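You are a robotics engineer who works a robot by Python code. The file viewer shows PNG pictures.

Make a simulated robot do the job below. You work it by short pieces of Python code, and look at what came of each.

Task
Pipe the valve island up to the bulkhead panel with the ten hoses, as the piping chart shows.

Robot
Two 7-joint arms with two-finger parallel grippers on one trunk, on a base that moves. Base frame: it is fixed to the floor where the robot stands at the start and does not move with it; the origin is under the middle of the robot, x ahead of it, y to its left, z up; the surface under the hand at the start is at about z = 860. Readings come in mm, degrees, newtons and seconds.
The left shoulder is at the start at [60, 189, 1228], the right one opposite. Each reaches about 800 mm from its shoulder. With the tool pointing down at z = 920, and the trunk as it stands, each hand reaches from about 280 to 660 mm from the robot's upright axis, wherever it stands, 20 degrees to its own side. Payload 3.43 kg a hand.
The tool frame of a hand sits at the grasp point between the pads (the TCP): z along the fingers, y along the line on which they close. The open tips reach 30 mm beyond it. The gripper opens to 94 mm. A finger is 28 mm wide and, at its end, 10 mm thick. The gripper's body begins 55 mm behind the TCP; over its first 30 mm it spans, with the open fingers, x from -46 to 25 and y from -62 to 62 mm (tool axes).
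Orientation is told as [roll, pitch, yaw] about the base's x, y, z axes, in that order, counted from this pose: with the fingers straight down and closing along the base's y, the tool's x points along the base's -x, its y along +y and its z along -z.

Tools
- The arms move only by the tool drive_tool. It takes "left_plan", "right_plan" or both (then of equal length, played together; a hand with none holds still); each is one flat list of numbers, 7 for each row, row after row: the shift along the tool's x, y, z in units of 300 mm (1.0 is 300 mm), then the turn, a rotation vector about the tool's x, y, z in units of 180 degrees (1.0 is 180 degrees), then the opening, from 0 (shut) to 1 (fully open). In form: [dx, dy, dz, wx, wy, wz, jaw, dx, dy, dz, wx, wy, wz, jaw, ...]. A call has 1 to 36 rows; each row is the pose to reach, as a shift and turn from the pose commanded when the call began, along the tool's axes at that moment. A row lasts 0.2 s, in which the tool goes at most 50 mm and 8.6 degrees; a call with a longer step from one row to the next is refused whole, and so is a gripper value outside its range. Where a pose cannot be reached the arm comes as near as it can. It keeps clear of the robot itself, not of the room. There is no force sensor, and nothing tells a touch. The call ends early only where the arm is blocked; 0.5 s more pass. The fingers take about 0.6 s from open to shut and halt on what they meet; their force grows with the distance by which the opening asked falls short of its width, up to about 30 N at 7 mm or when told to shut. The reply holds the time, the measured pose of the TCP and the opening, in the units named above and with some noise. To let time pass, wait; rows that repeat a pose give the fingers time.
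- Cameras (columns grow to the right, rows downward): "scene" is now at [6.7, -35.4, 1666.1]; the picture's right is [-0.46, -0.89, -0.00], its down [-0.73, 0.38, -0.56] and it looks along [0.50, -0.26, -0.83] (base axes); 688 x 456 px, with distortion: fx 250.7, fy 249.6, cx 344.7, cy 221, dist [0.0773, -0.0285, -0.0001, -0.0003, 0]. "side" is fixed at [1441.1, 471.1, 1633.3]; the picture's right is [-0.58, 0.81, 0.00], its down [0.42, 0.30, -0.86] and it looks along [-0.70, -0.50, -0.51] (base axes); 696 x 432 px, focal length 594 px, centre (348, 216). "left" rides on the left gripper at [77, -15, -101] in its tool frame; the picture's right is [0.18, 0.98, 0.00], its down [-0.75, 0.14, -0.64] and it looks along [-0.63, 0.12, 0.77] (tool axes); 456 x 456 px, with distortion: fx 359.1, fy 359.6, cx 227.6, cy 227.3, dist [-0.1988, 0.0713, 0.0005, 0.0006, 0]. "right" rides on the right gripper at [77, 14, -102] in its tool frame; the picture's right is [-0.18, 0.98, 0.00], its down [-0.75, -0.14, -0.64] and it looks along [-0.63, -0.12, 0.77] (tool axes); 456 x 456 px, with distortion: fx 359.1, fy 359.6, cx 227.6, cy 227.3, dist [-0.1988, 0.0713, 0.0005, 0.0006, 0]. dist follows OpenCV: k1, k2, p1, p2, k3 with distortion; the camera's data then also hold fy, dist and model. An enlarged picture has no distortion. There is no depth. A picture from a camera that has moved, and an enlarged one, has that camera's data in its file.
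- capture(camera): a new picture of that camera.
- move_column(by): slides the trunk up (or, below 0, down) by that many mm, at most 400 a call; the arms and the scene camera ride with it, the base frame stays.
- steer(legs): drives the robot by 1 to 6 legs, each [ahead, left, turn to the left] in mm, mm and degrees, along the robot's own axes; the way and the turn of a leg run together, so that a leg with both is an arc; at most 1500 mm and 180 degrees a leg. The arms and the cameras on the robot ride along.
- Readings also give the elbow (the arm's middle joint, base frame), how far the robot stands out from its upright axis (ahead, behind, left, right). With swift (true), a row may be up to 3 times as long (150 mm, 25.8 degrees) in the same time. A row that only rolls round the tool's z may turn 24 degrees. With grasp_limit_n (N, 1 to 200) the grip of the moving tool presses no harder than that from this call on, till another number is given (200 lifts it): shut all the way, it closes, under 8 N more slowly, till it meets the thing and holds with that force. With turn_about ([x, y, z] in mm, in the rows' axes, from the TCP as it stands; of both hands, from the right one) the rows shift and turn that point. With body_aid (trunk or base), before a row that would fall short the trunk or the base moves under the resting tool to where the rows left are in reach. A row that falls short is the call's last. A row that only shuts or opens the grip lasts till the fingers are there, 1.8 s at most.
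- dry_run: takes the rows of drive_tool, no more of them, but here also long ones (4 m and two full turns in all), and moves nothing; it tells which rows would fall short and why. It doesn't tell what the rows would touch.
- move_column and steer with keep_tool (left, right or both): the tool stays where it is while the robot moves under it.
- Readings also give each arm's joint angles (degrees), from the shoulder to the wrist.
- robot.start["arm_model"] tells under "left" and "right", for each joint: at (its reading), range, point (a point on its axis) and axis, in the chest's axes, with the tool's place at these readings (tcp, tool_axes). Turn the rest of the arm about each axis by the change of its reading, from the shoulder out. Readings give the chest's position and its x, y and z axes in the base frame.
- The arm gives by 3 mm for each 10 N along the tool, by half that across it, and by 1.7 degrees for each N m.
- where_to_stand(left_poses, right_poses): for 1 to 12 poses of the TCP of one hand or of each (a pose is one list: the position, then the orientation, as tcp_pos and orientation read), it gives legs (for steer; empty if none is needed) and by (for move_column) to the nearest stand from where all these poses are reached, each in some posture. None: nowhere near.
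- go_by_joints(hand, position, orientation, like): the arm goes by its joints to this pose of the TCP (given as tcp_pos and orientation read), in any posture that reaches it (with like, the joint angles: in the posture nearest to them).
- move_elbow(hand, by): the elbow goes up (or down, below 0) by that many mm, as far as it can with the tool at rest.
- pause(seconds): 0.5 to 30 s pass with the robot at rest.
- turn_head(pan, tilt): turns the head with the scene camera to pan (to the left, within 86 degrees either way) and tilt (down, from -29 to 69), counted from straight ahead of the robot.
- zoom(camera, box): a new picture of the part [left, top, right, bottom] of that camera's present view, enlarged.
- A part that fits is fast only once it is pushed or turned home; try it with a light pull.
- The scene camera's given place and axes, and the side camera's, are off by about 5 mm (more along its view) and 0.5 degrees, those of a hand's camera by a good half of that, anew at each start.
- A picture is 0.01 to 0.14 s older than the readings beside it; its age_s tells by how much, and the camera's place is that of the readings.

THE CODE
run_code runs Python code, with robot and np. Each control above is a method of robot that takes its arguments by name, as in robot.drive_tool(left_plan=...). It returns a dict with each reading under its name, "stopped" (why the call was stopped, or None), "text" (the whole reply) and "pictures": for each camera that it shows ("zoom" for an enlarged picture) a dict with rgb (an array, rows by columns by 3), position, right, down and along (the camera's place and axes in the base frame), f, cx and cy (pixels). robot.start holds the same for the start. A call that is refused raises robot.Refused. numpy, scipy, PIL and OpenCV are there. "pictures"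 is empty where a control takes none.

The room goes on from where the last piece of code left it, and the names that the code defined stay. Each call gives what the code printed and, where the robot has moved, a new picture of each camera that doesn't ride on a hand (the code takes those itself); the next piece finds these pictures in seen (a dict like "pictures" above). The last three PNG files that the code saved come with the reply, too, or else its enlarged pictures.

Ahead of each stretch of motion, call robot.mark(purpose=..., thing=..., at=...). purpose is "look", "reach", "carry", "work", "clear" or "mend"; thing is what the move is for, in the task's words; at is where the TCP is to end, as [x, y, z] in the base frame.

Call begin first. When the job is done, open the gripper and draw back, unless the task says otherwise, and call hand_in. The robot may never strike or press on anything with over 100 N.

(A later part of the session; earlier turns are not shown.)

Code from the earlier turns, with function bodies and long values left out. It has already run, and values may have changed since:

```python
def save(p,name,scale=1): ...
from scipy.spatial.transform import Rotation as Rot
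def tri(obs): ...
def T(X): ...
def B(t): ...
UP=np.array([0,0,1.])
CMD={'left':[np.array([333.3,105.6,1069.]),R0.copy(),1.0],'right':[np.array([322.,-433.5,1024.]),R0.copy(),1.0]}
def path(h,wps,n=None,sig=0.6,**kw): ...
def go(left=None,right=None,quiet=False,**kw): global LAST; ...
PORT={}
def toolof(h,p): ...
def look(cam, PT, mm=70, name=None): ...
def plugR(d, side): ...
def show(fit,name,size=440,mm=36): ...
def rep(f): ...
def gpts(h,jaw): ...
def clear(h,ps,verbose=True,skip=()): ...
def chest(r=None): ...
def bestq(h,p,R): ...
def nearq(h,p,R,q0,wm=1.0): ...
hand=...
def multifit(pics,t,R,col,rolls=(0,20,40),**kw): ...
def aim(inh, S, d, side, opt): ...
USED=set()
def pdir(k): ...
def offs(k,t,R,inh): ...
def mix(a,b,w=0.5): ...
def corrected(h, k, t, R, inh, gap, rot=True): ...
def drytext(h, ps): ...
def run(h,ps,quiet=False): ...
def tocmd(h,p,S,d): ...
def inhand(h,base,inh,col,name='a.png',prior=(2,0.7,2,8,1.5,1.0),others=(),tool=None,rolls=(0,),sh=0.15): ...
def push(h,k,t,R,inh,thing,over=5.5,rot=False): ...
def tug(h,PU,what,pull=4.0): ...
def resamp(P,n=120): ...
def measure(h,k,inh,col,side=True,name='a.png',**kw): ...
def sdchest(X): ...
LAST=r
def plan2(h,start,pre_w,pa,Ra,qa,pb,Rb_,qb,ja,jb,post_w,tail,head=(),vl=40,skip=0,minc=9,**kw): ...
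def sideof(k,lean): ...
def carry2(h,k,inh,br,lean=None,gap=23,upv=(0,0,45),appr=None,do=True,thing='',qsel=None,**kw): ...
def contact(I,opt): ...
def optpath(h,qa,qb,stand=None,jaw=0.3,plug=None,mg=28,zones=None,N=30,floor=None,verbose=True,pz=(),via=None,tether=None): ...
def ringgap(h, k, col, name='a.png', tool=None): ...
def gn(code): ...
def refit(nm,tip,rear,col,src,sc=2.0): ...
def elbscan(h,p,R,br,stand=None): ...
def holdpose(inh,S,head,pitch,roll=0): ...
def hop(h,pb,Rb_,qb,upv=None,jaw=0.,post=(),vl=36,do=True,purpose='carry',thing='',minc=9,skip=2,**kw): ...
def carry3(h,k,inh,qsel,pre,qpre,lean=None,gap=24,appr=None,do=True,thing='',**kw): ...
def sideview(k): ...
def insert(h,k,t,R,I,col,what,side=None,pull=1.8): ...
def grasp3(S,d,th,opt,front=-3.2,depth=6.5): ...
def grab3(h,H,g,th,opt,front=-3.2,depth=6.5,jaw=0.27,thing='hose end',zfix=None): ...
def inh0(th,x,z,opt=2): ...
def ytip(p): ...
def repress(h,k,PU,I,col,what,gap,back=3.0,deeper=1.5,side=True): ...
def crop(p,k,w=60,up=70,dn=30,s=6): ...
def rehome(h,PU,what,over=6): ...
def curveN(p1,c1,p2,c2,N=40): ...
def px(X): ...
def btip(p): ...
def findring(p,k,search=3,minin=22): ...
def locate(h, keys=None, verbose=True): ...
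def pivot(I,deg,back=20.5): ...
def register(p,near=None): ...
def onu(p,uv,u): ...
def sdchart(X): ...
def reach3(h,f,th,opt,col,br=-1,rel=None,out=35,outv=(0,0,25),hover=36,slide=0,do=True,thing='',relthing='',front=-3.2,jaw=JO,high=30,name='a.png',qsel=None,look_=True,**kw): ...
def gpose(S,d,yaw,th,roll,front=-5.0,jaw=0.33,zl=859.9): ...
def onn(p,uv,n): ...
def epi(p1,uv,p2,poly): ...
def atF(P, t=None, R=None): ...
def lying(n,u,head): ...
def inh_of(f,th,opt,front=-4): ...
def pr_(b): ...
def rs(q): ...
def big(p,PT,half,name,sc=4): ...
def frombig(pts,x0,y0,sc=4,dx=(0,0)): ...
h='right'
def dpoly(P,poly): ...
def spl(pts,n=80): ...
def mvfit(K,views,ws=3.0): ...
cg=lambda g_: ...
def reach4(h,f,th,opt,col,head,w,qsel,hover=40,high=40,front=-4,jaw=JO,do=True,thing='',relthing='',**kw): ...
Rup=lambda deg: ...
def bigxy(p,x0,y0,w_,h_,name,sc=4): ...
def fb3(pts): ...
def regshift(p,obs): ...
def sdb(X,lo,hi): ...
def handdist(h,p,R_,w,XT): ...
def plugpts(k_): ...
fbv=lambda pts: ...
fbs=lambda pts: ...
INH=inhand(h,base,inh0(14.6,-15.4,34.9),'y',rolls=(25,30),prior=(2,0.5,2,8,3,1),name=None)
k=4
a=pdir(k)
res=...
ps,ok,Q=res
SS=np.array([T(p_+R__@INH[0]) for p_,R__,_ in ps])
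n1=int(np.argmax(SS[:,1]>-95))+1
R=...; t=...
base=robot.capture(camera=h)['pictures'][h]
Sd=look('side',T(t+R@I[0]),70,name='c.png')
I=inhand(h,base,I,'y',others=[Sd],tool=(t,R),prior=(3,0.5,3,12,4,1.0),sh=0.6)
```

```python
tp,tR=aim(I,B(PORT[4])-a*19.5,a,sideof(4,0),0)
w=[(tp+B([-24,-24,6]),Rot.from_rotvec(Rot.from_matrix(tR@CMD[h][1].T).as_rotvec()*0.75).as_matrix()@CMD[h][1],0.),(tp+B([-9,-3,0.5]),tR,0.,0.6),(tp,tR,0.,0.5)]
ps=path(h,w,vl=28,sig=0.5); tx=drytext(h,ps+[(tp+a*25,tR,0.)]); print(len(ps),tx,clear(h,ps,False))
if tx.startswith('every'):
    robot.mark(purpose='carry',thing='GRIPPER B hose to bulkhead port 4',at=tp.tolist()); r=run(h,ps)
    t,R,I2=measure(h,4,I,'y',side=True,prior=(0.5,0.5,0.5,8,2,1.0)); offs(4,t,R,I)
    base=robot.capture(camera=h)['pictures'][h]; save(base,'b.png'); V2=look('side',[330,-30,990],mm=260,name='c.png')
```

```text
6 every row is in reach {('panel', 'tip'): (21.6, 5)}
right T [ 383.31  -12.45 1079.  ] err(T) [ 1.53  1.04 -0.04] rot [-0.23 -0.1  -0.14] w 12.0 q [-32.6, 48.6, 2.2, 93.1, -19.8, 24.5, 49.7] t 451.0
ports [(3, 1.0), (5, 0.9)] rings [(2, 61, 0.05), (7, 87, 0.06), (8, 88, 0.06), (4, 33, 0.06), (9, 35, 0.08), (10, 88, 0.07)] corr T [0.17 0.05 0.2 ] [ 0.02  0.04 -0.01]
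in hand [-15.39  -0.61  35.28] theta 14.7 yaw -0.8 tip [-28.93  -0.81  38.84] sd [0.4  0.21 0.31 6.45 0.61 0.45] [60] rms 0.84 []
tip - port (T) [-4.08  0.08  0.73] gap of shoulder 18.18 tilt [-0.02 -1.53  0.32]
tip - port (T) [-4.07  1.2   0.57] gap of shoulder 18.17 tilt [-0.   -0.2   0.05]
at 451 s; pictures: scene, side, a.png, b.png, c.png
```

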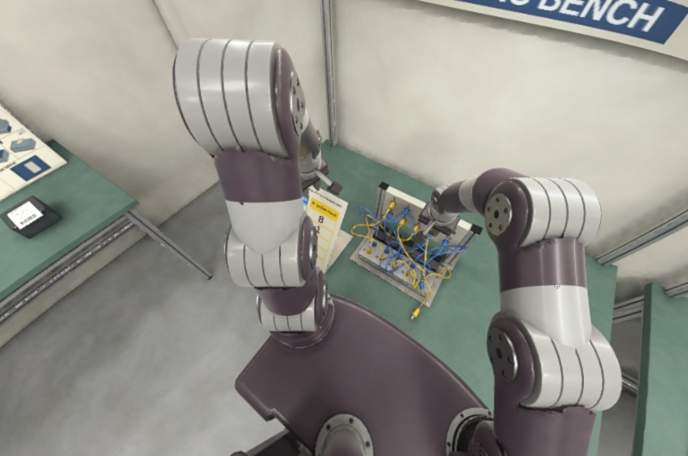

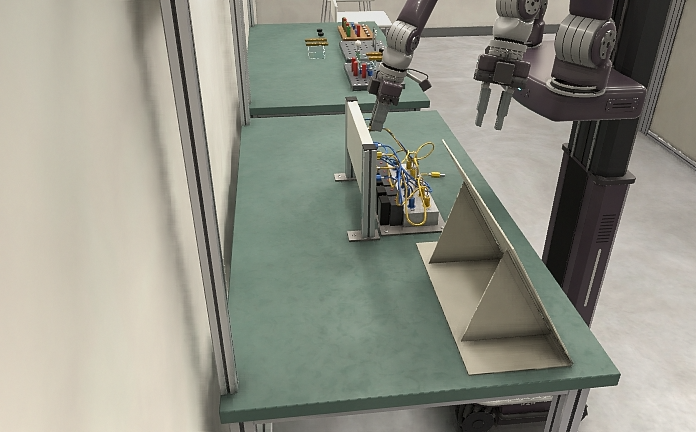

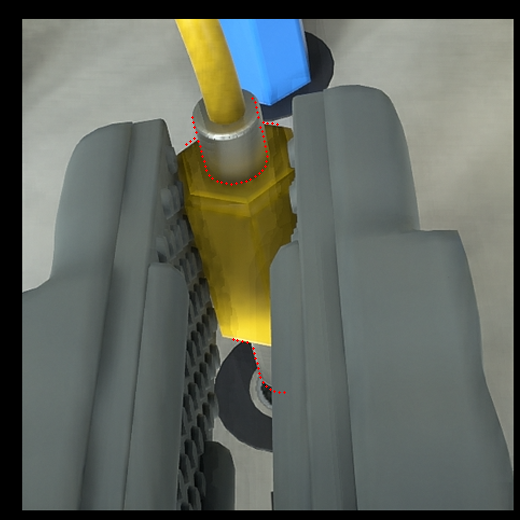

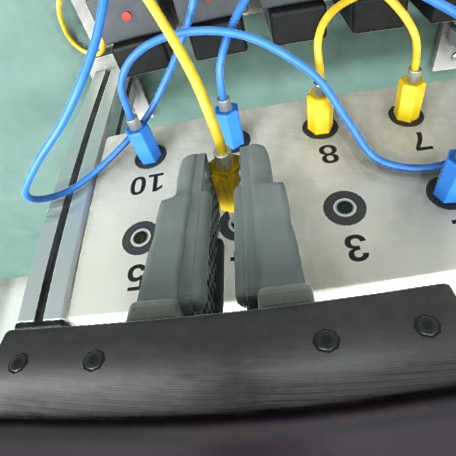

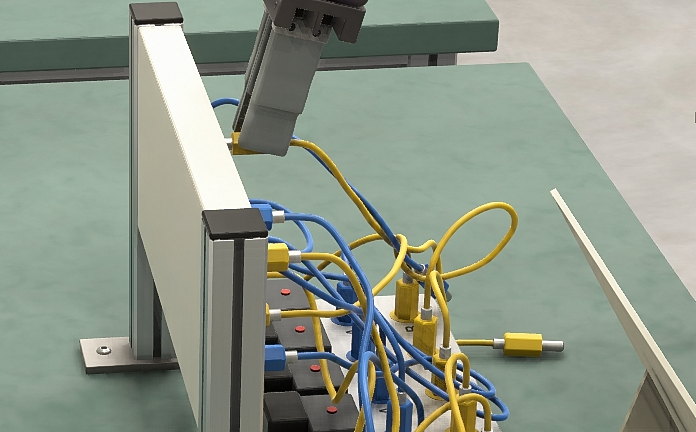

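```python
I=I2
cp,cR=corrected(h,4,t,R,I,16.0)
robot.mark(purpose='carry',thing='GRIPPER B hose to bulkhead port 4',at=cp.tolist()); go(right=[(cp,cR,0.)])
t,R,base=locate(h)
Sd=look('side',PORT[4]+[-20,0,0],70)
I2=inhand(h,base,I,'y',others=[Sd],tool=(t,R),prior=(0.7,0.5,0.7,8,2,1.0),sh=0.6); offs(4,t,R,I2); offs(4,t,R,I)
V1=look('scene',[290,-70,930],mm=100); bigxy(V1,200,90,320,260,'b.png',3)
```

```text
right T [ 383.86  -14.05 1079.4 ] err(T) [-0.24  0.53  0.88] rot [ 0.06 -0.12 -0.09] w 12.0 q [-32.0, 48.8, 2.0, 93.1, -17.9, 24.2, 45.8] t 451.6
ports [(3, 1.0), (5, 0.9)] rings [(2, 60, 0.05), (7, 88, 0.06), (8, 88, 0.05), (4, 39, 0.06), (9, 43, 0.13), (10, 88, 0.06)] corr T [ 1.22  0.47 -0.52] [-0.02  0.09  0.01]
in hand [-15.22  -0.61  35.03] theta 14.8 yaw -0.9 tip [-28.76  -0.82  38.61] sd [0.37 0.23 0.26 2.76 0.46 0.44] [59, 61] rms 0.76 [[-0.1, -0.0]]
tip - port (T) [-2.66 -0.8   0.27] gap of shoulder 16.76 tilt [-0.    0.1  -0.08]
tip - port (T) [-2.43 -0.79  0.09] gap of shoulder 16.54 tilt [-0.    0.14  0.  ]
at 452 s; pictures: scene, side, a.png, b.png
```

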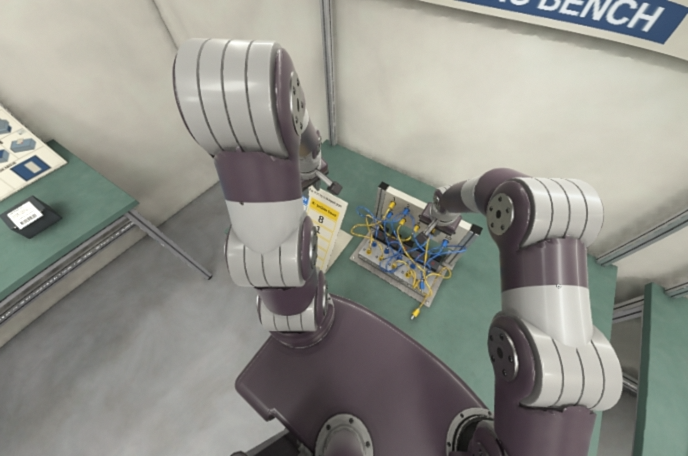

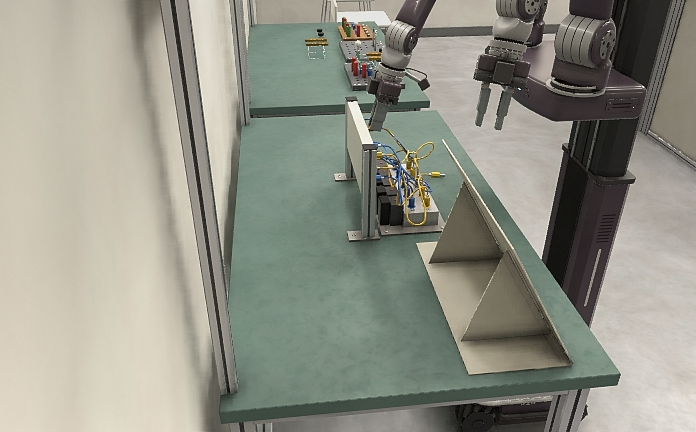

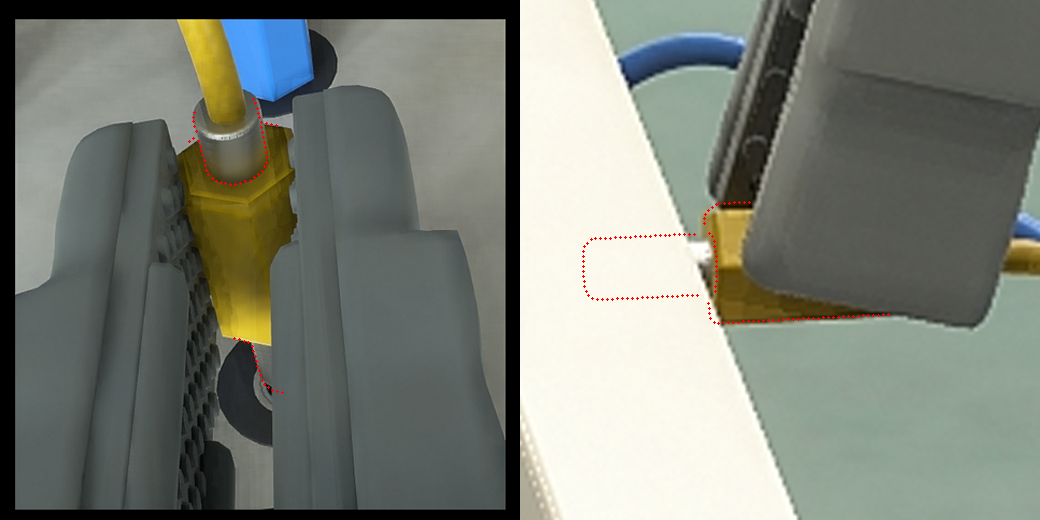

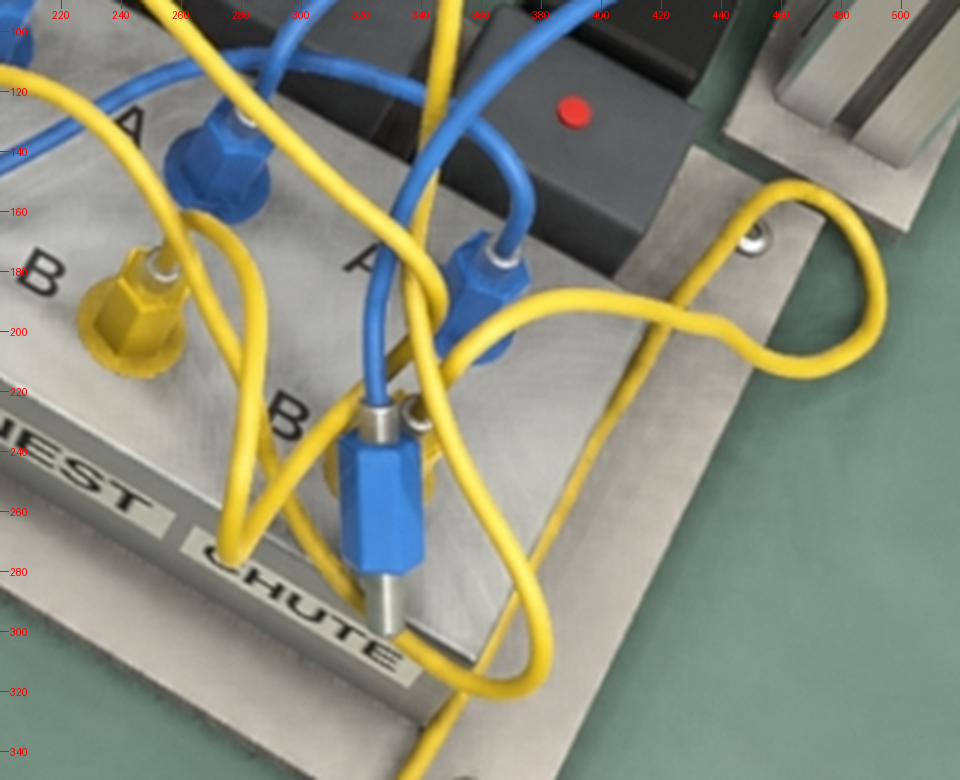

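```python
I=mix(I,I2)
PU=push(h,4,t,R,I,'push GRIPPER B hose into port 4',over=6)
if PU is not None:
    USED.add(4); t,R,base=locate(h)
    I3=inhand(h,base,I,'y',prior=(0.8,0.5,0.8,8,1.5,1.0),name='a.png'); a=pdir(4)
    gap=-(t+R@I3[0]-B(PORT[4]))@a; gap0=-(t+R@I[0]-B(PORT[4]))@a; print('GAP',gap,gap0); contact(I3,2)
    PU.update(t=t,R=R,I=I,gap=gap,gap0=gap0)
    if gap0<=0.4 and gap<=0.8:
        PU=tug(h,PU,'GRIPPER B hose in port 4',1.6)
    V2=look('side',[290,-60,960],mm=100,name='b.png')
    V1=look('scene',[290,-70,930],mm=100,name='c.png')
```

```text
halfway lag 1.0
home lag 5.1 w 12.0
ports [(3, 1.0), (5, 1.0)] rings [(7, 88, 0.07), (8, 88, 0.07), (4, 27, 0.26), (9, 53, 0.09), (10, 89, 0.08)] corr T [ 0.5  -0.01 -0.24] [ 0.06  0.12 -0.01]
in hand [-15.41  -0.14  34.9 ] theta 14.0 yaw 0.1 tip [-28.99  -0.11  38.29] sd [0.58 0.38 0.4  5.18 0.51 0.74] [50] rms 0.75 []
GAP -0.08125262073508963 -0.05442515476775708
axis above low corner 2.3, low corner at -29.4, contact to -20.2, front corner -2.8
pull: moved out -0.03 lag 2.1
at 455 s; pictures: scene, side, a.png, b.png, c.png
```

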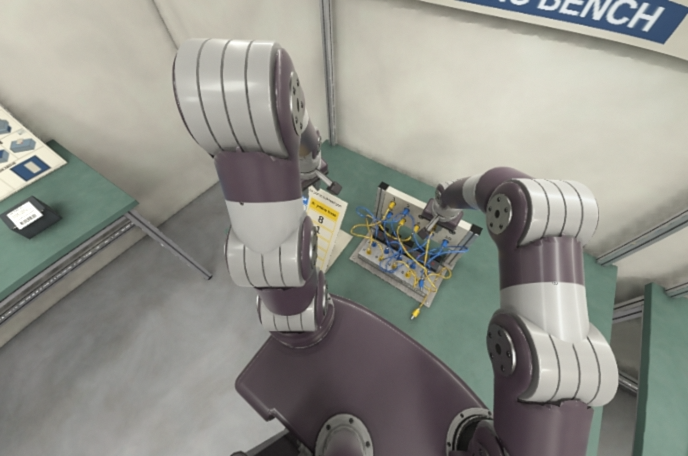

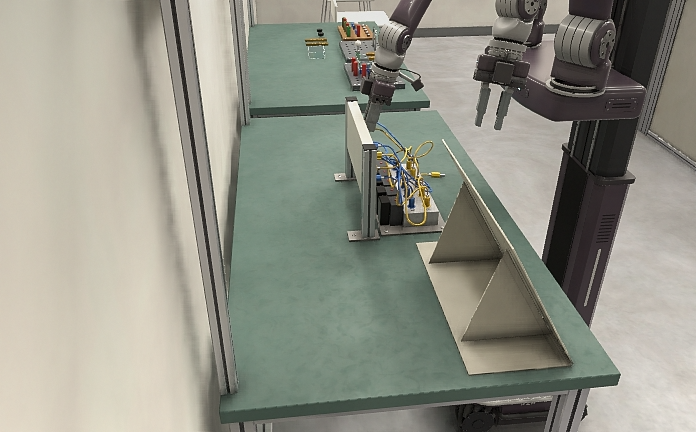

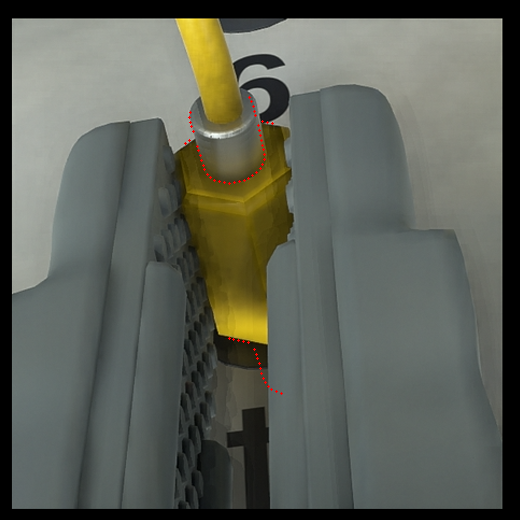

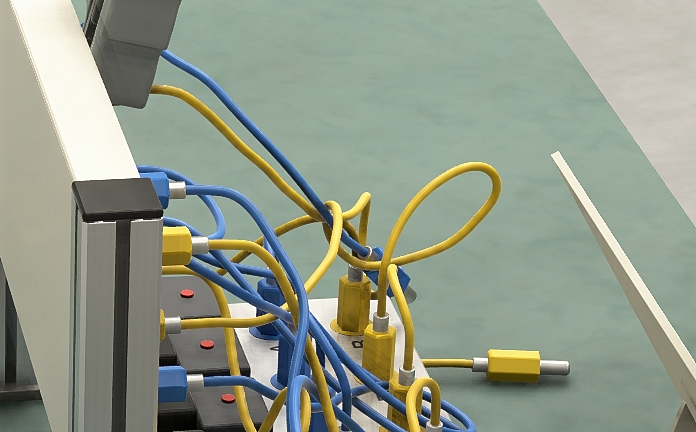

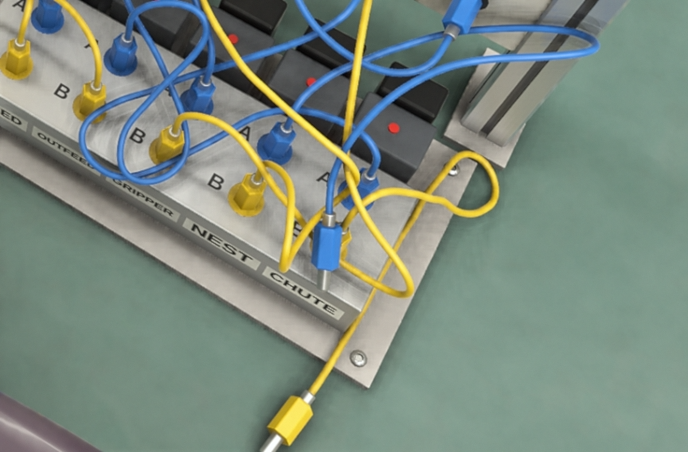

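```python
bigxy(V1,240,110,220,220,'b.png',4); bigxy(V2,290,150,220,200,'c.png',4)
tipA,r1=tri([(V1,(324,288)),(V2,(412,297))]); reaA,r2=tri([(V1,(329,213)),(V2,(364,250))]); print(T(tipA),T(reaA),r1,r2,np.linalg.norm(tipA-reaA))
d_=(tipA-reaA)/np.linalg.norm(tipA-reaA)
fA=multifit([V1,V2],(tipA+reaA)/2+d_*8.4,plugR(d_,np.cross(UP,d_)),'b',prior=(5,5,5,30,8,8),shift=[1.5,0.7],rngs=(4,3,2,1.2,.7,.5)); rep(fA); show(fA,'a.png',500,40)
```

```text
[256.43 -71.99 915.2 ] [283.38 -55.03 947.7 ] [0.9 0.9] [0.4 0.4] 45.50184516511449
shoulder T [265.17 -66.54 924.75] head -147.5 pitch -45.8 roll 11.9 sd [1.21 0.95 0.8  2.61 0.38 0.4 ] sh [[-0.1, 0.1], [-0.0, 0.0]] [121, 93] rms 0.64
at 455 s; pictures: b.png, c.png, a.png
```

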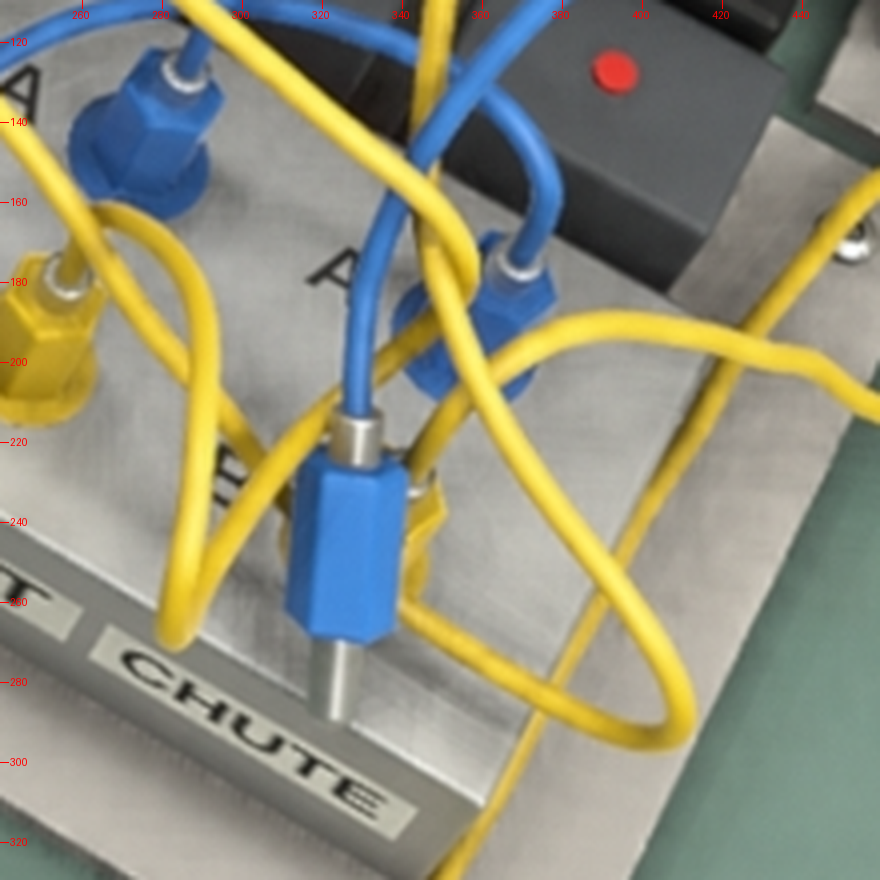

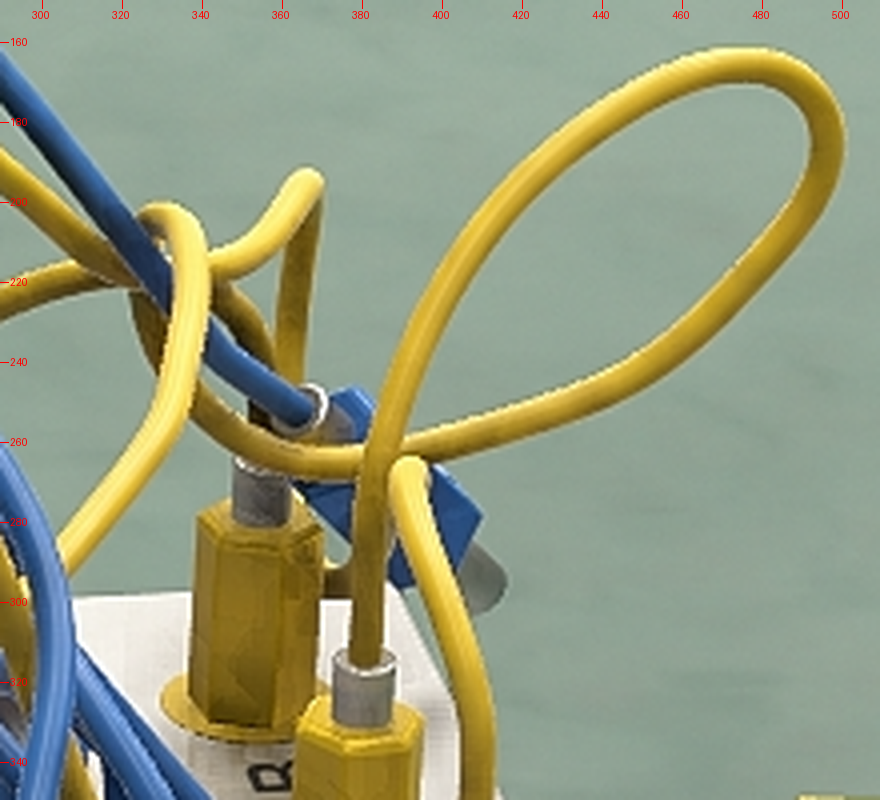

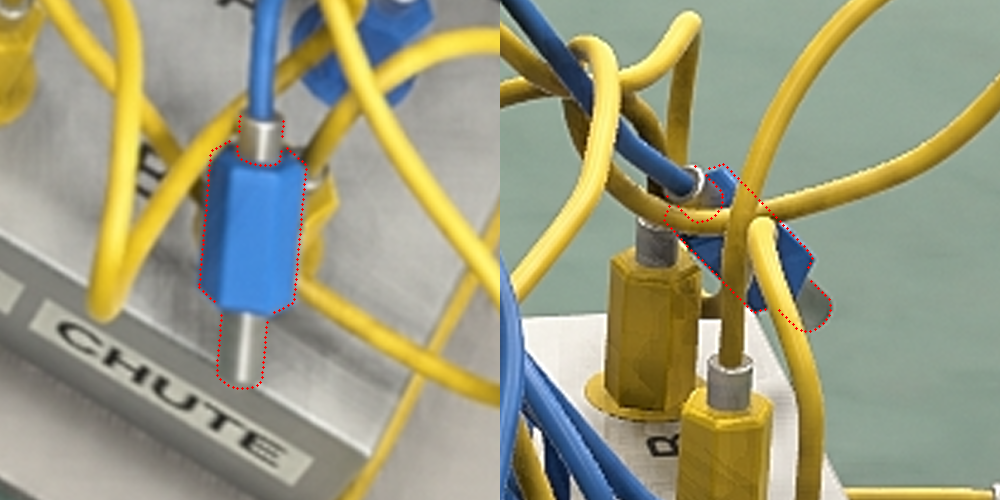

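```python
SA,dA=fA['t'],fA['R'][:,0]; sA=UP-dA*(UP@dA); sA/=np.linalg.norm(sA); lA=np.cross(sA,dA)
print(T(dA).round(2),T(sA).round(2),T(lA).round(2))
for th in (8,16,25,35):
    fr=-13.5+27.3*np.cos(np.radians(th))
    gp,gR=grasp3(SA,dA,th,2,fr,3.5); I_=(gR.T@(SA-gp),gR.T@plugR(dA,lA))
    print(th,T(gp).round(),bestq(h,gp,gR),bestq(h,gp-gR[:,2]*50,gR),{k_:v[0] for k_,v in clear(h,[(gp,gR,0.24)],False).items()})
    G=gpts(h,0.24); c_,Rc_=chest(); print('   chest',(sdchest((G[:,:3]@gR.T+gp-gR[:,2]*40-c_)@Rc_)-G[:,3]).min().round())
    for S_,hh_ in (((175,-247,866),-120),((215,-265,866),-100)):
        p_,R__=holdpose(I_,S_,hh_,0); print('      down',hh_,bestq(h,p_,R__))
    a=pdir(3); tp,tR=aim(I_,B(PORT[3]),a,sideof(3,0),0); print('      port',bestq(h,tp,tR))
print(LAST['right_joint angles'])
```

```text
[-0.59 -0.38 -0.72] [-0.6  -0.39  0.7 ] [ 0.54 -0.84  0.  ]
8 [251. -76. 947.] [(-10, [-29, 5, 103, 64, 175, 30, 1]), (-5, [-29, 64, 13, 128, -3, -62, 178])] [(-9, [-28, -12, 104, 80, 174, 30, 1]), (-5, [-28, 64, 3, 144, -3, -68, 177])] {('island', 'tip'): 8.7}
   chest 37.0
      down -120 [(36, [-8, 38, 58, 92, -116, 7, -116]), (46, [-8, 46, 46, 100, 42, -10, 86])]
      down -100 [(36, [-4, 49, 39, 99, -128, 10, -128]), (48, [-4, 45, 47, 94, 62, -9, 42])]
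      port [(7, [-34, 57, 10, 58, -6, 47, 37]), (-10, [-34, 57, 10, 58, 174, -47, -143])]
16 [253. -75. 951.] [(-8, [-29, 3, 101, 62, 173, 16, 4]), (-5, [-29, 6, 97, 65, -6, -18, -177])] [(-7, [-29, -15, 102, 76, 171, 14, 5]), (-4, [-29, -11, 98, 79, -8, -16, -176])] {('island', 'tip'): 11.9}
   chest 62.0
      down -120 [(39, [-14, 56, 30, 106, -95, 12, -131]), (49, [-14, 47, 46, 96, 104, -12, 29])]
      down -100 [(29, [-11, 59, 23, 108, -106, 16, -143]), (49, [-11, 50, 41, 96, 88, -15, 22])]
      port [(19, [-36, 50, 16, 66, -16, 36, 46]), (0, [-36, 58, -1, 77, 164, -34, -133])]
25 [255. -73. 955.] [(1, [-30, 7, 93, 62, 156, 3, 21]), (3, [-30, 9, 89, 66, -15, -5, -169])] [(7, [-30, -4, 87, 79, 154, 3, 22]), (7, [-30, -4, 87, 79, -26, -3, -158])] {('island', 'tip'): 15.8}
   chest 94.0
      down -120 [(13, [-19, 66, 14, 109, -62, 19, -159]), (36, [-19, 55, 35, 96, 127, -21, 11])]
      down -100 [(14, [-17, 71, 5, 114, -86, 22, -156]), (48, [-17, 49, 46, 87, 112, -24, 4])]
      port [(28, [-38, 44, 22, 71, -36, 26, 67]), (19, [-38, 44, 22, 71, 144, -26, -113])]
35 [259. -70. 959.] [(21, [-30, 31, 52, 88, 143, 1, 34]), (26, [-30, 31, 52, 88, -37, -1, -146])] [(21, [-30, 28, 39, 104, 142, 1, 35]), (26, [-30, 28, 39, 104, -38, -1, -145])] {('island', 'tip'): 20.4}
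   chest 132.0
      down -120 [(5, [-23, 37, 83, 43, -28, 49, 167]), (25, [-23, 67, 19, 98, 138, -32, 5])]
      down -100 [(9, [-23, 36, 86, 42, -43, 45, 161]), (43, [-23, 59, 35, 88, 120, -34, 3])]
      port [(32, [-41, 39, 30, 75, -71, 23, 104]), (47, [-41, 36, 38, 68, 113, -24, -81])]
[-31.2, 51.1, 1.0, 89.3, -16.6, 26.4, 43.6]
at 455 s; pictures: none, as the robot has not moved
```

```python
f1=lambda pts: frombig(pts,240,110,4); f2=lambda pts: frombig(pts,290,150,4)
KY=curveN(V1,spl(f1([(440,300),(470,380),(560,500),(650,620),(688,715),(665,740),(610,725)])),V2,spl(f2([(215,265),(250,248),(280,213),(305,182),(305,230),(295,300),(290,370)])),N=14)
KB=curveN(V1,spl(f1([(470,290),(420,330),(330,410),(250,515),(195,600),(178,635)])),V2,spl(f2([(145,310),(170,385),(240,445),(340,462),(520,420),(700,330),(810,215)])),N=14)
PF=np.c_[dA,lA,sA]
for K in (KY,KB): print([((B(X)-SA)@PF).round().astype(int).tolist() for X in K])
THA=33; frA=-13.3+27.3*np.cos(np.radians(THA))
gp,gR=grasp3(SA,dA,THA,2,frA,4.0)
for dz in (0,20,45): print(dz,[round(float(min(x.min() for x in handdist(h,gp-gR[:,2]*dz,gR,23,resamp(K,60))))-2,1) for K in (KY,KB)])
c0,cR=PU['rel']; head=[(c0,cR,0.),(c0,cR,0.24)]
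w=[(c0-cR[:,2]*30+B([-8,0,0]),cR,0.25)]
pre=gp-gR[:,2]*42; pb=gp-gR[:,2]*95+B([10,0,0])
pa,Ra,ja=w[-1]; qa=nearq(h,pa,Ra,LAST[h+'_joint angles'],wm=0.1)[0]
for qs in ([-30,28,40,100,60,3,115],[-30,28,40,100,120,-3,57],[-30,28,40,100,20,5,150]):
    print(np.round(nearq(h,pb,gR,qs)[0]),np.round(nearq(h,gp,gR,qs)[0]))
```

```text
mean miss 0.3784922905457563
mean miss 0.2784076816862818
[[-49, 8, 7], [-44, 10, 10], [-39, 13, 13], [-34, 17, 14], [-29, 21, 16], [-24, 25, 17], [-19, 29, 19], [-15, 32, 23], [-11, 36, 27], [-6, 38, 29], [0, 39, 26], [4, 40, 21], [9, 40, 16], [8, 35, 13]]
[[-48, 13, -1], [-43, 11, -5], [-37, 7, -7], [-33, 2, -7], [-28, -3, -4], [-25, -8, 0], [-22, -13, 5], [-20, -17, 10], [-19, -21, 16], [-17, -24, 22], [-16, -28, 28], [-16, -31, 34], [-17, -34, 40], [-20, -36, 47]]
0 [-4.3, -5.9]
20 [-0.9, -2.1]
45 [17.7, 11.4]
[-29.  19.  38. 109.  37.   2. 139.] [-30.  21.  68.  76.  29.   1. 147.]
[-29.  24.  30. 114. 128.   1.  48.] [-30.  24.  63.  81. 137.   1.  40.]
[-29.  19.  38. 109.  37.   2. 139.] [-30.  21.  68.  76.  29.   1. 147.]
at 455 s; pictures: none, as the robot has not moved
```

```python
pre=gp+dA*12+sA*38; pb=pre+UP*60
for qs in ([-29,24,35,105,60,4,115],[-29,24,30,114,120,-2,56],[-29,19,38,109,30,5,146]):
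    qb=nearq(h,pb,gR,qs)[0]
    ps,ok,Q=plan2(h,head[-1],w,pa,Ra,qa,pb,gR,qb,ja,0.25,[(pre,gR,0.25,0.7)],[(gp+dA*8+sA*8,gR,0.25),(gp,gR,0.25)],head,skip=2,floor=1010)
    print(ok,np.round(Q[::6]).tolist())
```

```text
cost 218 {'panel': (18, 0), 'floor': (21, 30)} limits 26.0
 qa [-32.  45.   2.  92. -15.  28.  43.] qb [-30.   8.  57. 101.  32.   1. 144.] 26 {} 
  every row is in reach
[[396.0, -14.0, 1087.0], [367.0, -22.0, 1101.0], [343.0, -33.0, 1091.0], [320.0, -44.0, 1081.0], [298.0, -55.0, 1073.0], [276.0, -66.0, 1066.0], [254.0, -76.0, 1055.0], [232.0, -88.0, 1037.0], [229.0, -90.0, 979.0]]
True [[-32.0, 45.0, 2.0, 92.0, -15.0, 28.0, 43.0], [-31.0, 37.0, 13.0, 95.0, -8.0, 24.0, 66.0], [-30.0, 30.0, 24.0, 97.0, -1.0, 19.0, 87.0], [-29.0, 22.0, 34.0, 99.0, 9.0, 13.0, 107.0], [-29.0, 15.0, 45.0, 101.0, 20.0, 7.0, 126.0], [-30.0, 8.0, 57.0, 101.0, 32.0, 1.0, 144.0]]
  cost 236 {'panel': (18, 0), 'floor': (21, 30)} limits 27.0
 qa [-32.  45.   2.  92. -15.  28.  43.] qb [-30.  12.  51. 105. 134.   1.  43.] 26 {} 
  every row is in reach
[[396.0, -14.0, 1087.0], [367.0, -23.0, 1099.0], [344.0, -34.0, 1088.0], [321.0, -45.0, 1076.0], [298.0, -56.0, 1068.0], [275.0, -67.0, 1063.0], [254.0, -77.0, 1054.0], [233.0, -88.0, 1037.0], [229.0, -90.0, 979.0]]
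True [[-32.0, 45.0, 2.0, 92.0, -15.0, 28.0, 43.0], [-28.0, 38.0, 11.0, 98.0, 6.0, 19.0, 49.0], [-27.0, 31.0, 22.0, 103.0, 34.0, 11.0, 50.0], [-27.0, 24.0, 31.0, 106.0, 67.0, 5.0, 48.0], [-29.0, 17.0, 40.0, 107.0, 100.0, 3.0, 45.0], [-30.0, 12.0, 51.0, 105.0, 134.0, 1.0, 43.0]]
  cost 218 {'panel': (18, 0), 'floor': (21, 30)} limits 26.0
 qa [-32.  45.   2.  92. -15.  28.  43.] qb [-30.   8.  57. 101.  32.   1. 144.] 26 {} 
  every row is in reach
[[396.0, -14.0, 1087.0], [367.0, -22.0, 1101.0], [343.0, -33.0, 1091.0], [320.0, -44.0, 1081.0], [298.0, -55.0, 1073.0], [276.0, -66.0, 1066.0], [254.0, -76.0, 1055.0], [232.0, -88.0, 1037.0], [229.0, -90.0, 979.0]]
True [[-32.0, 45.0, 2.0, 92.0, -15.0, 28.0, 43.0], [-31.0, 37.0, 13.0, 95.0, -8.0, 24.0, 66.0], [-30.0, 30.0, 24.0, 97.0, -1.0, 19.0, 87.0], [-29.0, 22.0, 34.0, 99.0, 9.0, 13.0, 107.0], [-29.0, 15.0, 45.0, 101.0, 20.0, 7.0, 126.0], [-30.0, 8.0, 57.0, 101.0, 32.0, 1.0, 144.0]]
at 455 s; pictures: scene, side
```

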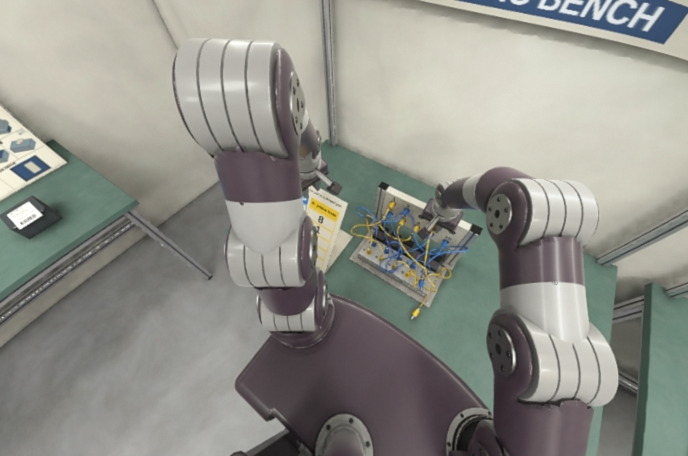

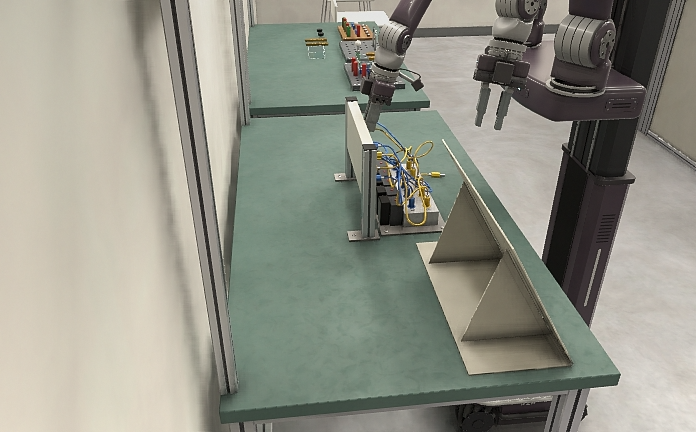

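```python
qb=nearq(h,pb,gR,[-29,24,30,114,120,-2,56])[0]
ps,ok,Q=plan2(h,head[-1],w,pa,Ra,qa,pb,gR,qb,ja,0.25,[(pre,gR,0.25,0.7)],[(gp+dA*8+sA*8,gR,0.25),(gp,gR,0.25)],head,skip=2,floor=1015)
if ok:
    robot.mark(purpose='clear',thing='GRIPPER B hose in port 4',at=pa.tolist()); go(quiet=True,right=head)
    robot.mark(purpose='reach',thing='free end of the NEST A hose',at=gp.tolist()); r=run(h,ps)
    H=hand(h,look(h,T(SA-8*dA),90,name='b.png')); D=dict(look('side',T(SA))); D['hand']=H['hand']
    g=multifit([H,D],fA['t'],fA['R'],'b',prior=(6,6,6,15,5,5),shift=[0.0,1.0],rngs=(5,3,2,1.2,.7,.5)); rep(g); show(g,'a.png',500,48)
    V2=look('side',[290,-60,980],mm=260,name='c.png')
```

```text
cost 237 {'panel': (18, 0), 'floor': (16, 30)} limits 27.0
 qa [-32.  45.   2.  92. -15.  28.  43.] qb [-30.  12.  51. 105. 134.   1.  43.] 26 {} 
  every row is in reach
[[396.0, -14.0, 1087.0], [367.0, -23.0, 1100.0], [344.0, -34.0, 1089.0], [321.0, -45.0, 1078.0], [297.0, -56.0, 1071.0], [275.0, -67.0, 1067.0], [254.0, -77.0, 1058.0], [233.0, -88.0, 1037.0], [229.0, -90.0, 979.0]]
right T [225.91 -89.4  976.2 ] err(T) [-2.63  0.51  0.58] rot [-0.4   0.08  0.1 ] w 23.1 q [-30.1, 9.5, 75.9, 82.1, 99.4, 0.5, 77.4] t 461.3
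shoulder T [264.22 -66.31 923.93] head -148.2 pitch -45.7 roll 43.2 sd [0.57 0.43 0.21 1.02 0.18 0.31] sh [[0.0, -0.0], [0.8, 0.8]] [180, 95] rms 0.68
at 461 s; pictures: scene, side, b.png, a.png, c.png
```

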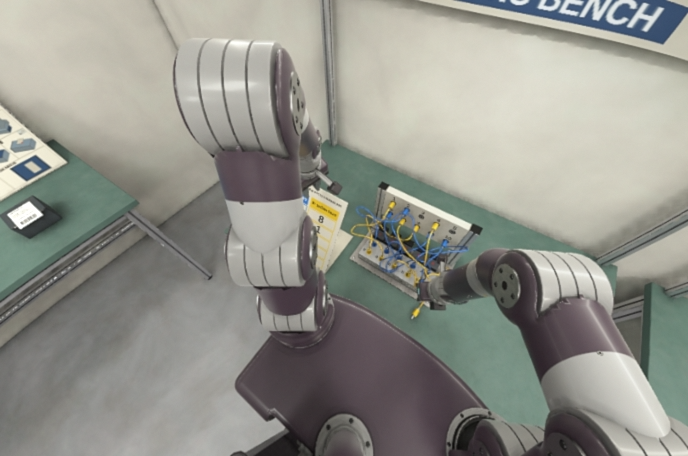

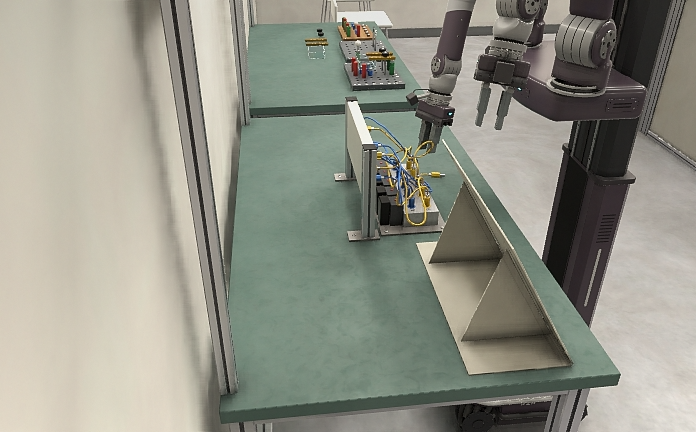

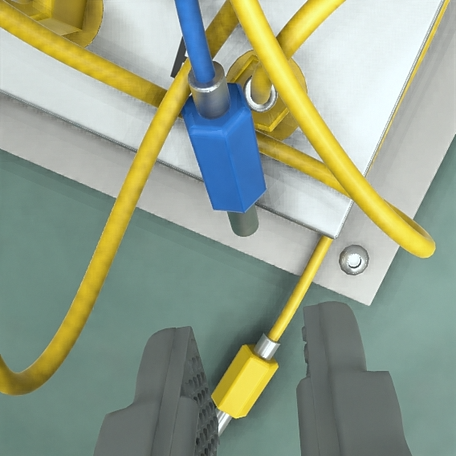

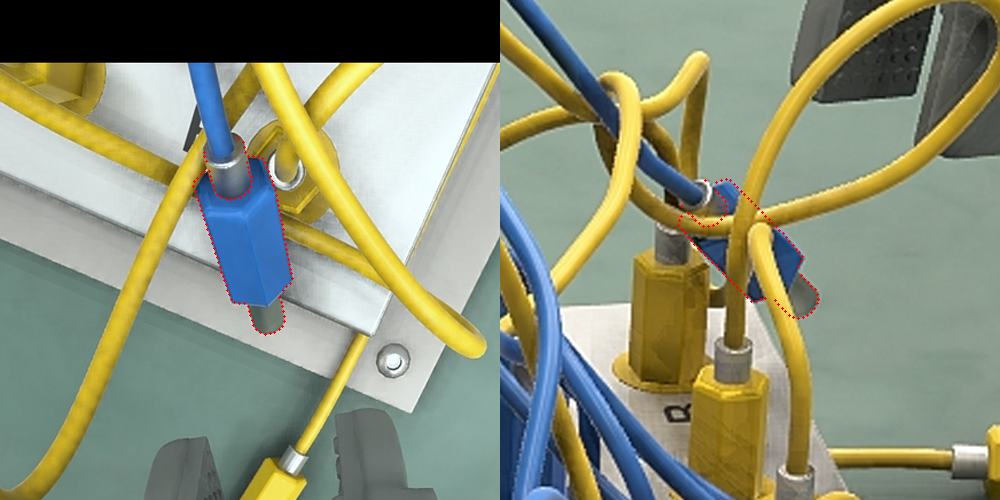

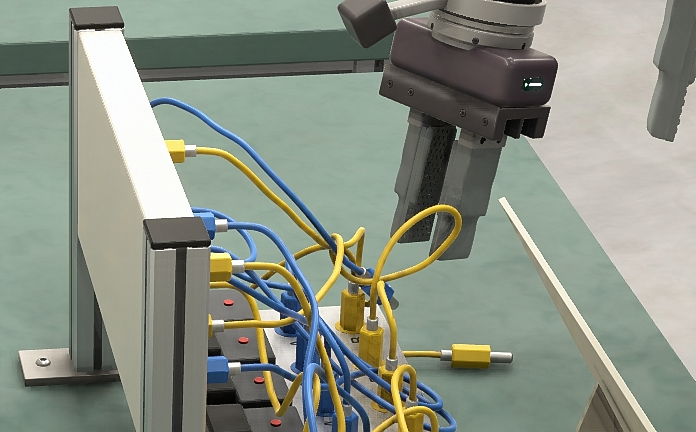

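```python
S1,d1=tocmd(h,H,g['t'],g['R'][:,0]); s_=UP-d1*(UP@d1); s_/=np.linalg.norm(s_); l_=np.cross(s_,d1)
gp,gR=grasp3(S1,d1,THA,2,frA,4.2); JA=0.235
ps=[(gp+d1*13+s_*22,gR,JA),(gp+d1*11+s_*8,gR,JA),(gp+d1*5+s_*1.5,gR,JA),(gp,gR,JA),(gp,gR,0.)]
tx=drytext(h,ps); print(tx,clear(h,ps,False))
if tx.startswith('every'):
    robot.mark(purpose='reach',thing='free end of the NEST A hose',at=gp.tolist()); r=run(h,ps)
    base=robot.capture(camera=h)['pictures'][h]; t_,R_=toolof(h,base); I0=(gR.T@(S1-gp),gR.T@plugR(d1,l_)); print(I0[0])
    INH=inhand(h,base,I0,'b',rolls=(0,10,20,30,40,50),prior=(3,1,3,20,5,2),others=[look('side',T(SA))],tool=(t_,R_),sh=1.0); contact(INH,2)
    look(h,T(SA-8*dA),90,name='b.png');
```

```text
every row is in reach {('island', 'tip'): (15.9, 2)}
right T [258.29 -70.18 957.6 ] err(T) [-0.56  0.69  0.63] rot [-0.44 -0.03  0.16] w 11.9 q [-30.7, 22.9, 65.8, 78.4, 99.8, 0.1, 78.1] t 462.9
[ 0.26  0.   33.72]
in hand [ 2.36  0.04 31.03] theta 28.9 yaw 0.7 tip [-9.9   0.22 37.79] sd [0.57 0.27 0.26 1.44 0.28 0.36] [93, 66] rms 0.73 [[0.9, 0.6]]
axis above low corner 4.6, low corner at -10.4, contact to -2.1, front corner 13.6
at 463 s; pictures: scene, side, a.png, b.png
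```

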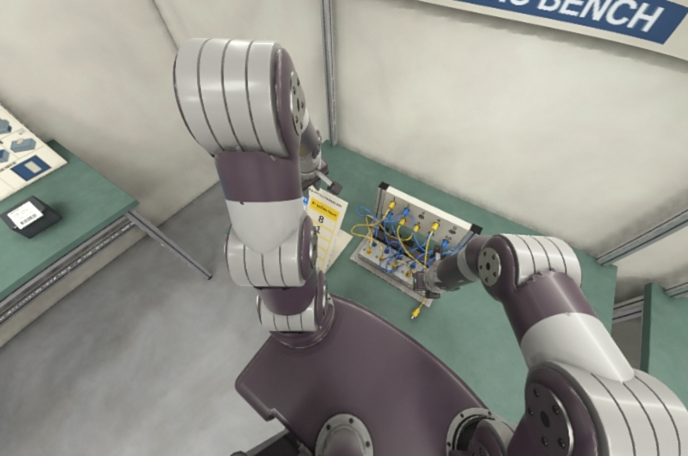

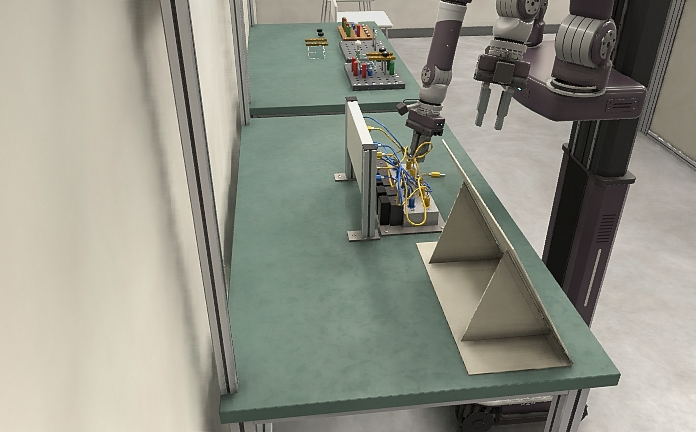

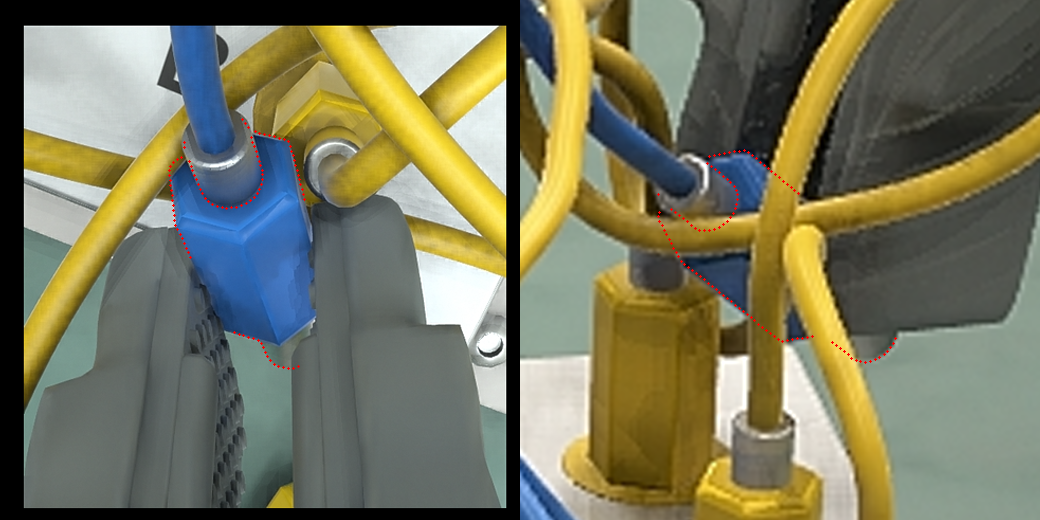

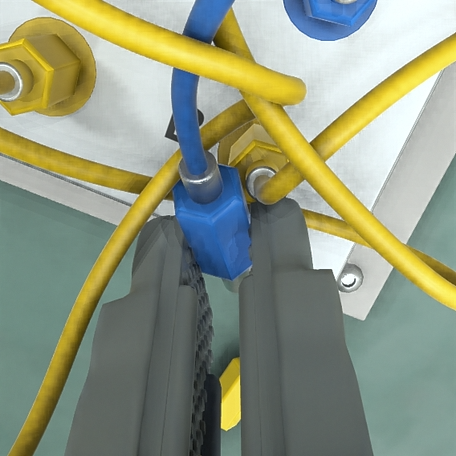

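```python
print(T(CMD[h][0]+CMD[h][1]@INH[0]))
WP=[((252,-75,928),-148,-38),((205,-108,934),-143,-28),((165,-165,920),-133,-20),((150,-240,890),-122,-15),((160,-236,868),-120,-12)]
wp=[holdpose(INH,*x)+(0.,) for x in WP]
psa=path(h,wp,vl=26); print(len(psa),drytext(h,psa),[pr_(bestq(h,p_,R__)) for p_,R__,_ in wp],clear(h,psa,False))
psa=path(h,wp[:3],vl=24); tx=drytext(h,psa)
if tx.startswith('every'):
    robot.mark(purpose='mend',thing='NEST A hose, drawn out of the yellow loops',at=wp[-1][0].tolist()); r=run(h,psa)
    V2=look('side',[280,-80,970],mm=300,name='b.png'); V1=look('scene',[330,-70,950],mm=100,name='c.png')
    base=robot.capture(camera=h)['pictures'][h]; I2=inhand(h,base,INH,'b',prior=(3,1,3,20,8,2)); contact(I2,2)
```

```text
[266.76 -66.02 927.26]
12 every row is in reach [' 18/ 10', '  0/  5', ' 32/ 37', ' 42/ 42', ' 39/ 48'] {('island', 'tip'): (21.1, 0), ('table', 'tip'): (5.6, 11)}
right T [ 167.09 -162.63  953.1 ] err(T) [0.46 0.52 2.08] rot [-0.34 -0.04  0.1 ] w 11.8 q [-25.5, 44.4, 27.1, 116.7, 89.3, -3.6, 69.4] t 465.2
in hand [ 1.17 -0.34 32.9 ] theta 28.5 yaw 0.5 tip [-11.13  -0.21  39.59] sd [0.8  0.35 0.36 1.76 0.39 0.48] [90] rms 0.71 []
axis above low corner 3.4, low corner at -12.4, contact to -6.1, front corner 11.7
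at 465 s; pictures: scene, side, b.png, c.png, a.png
```

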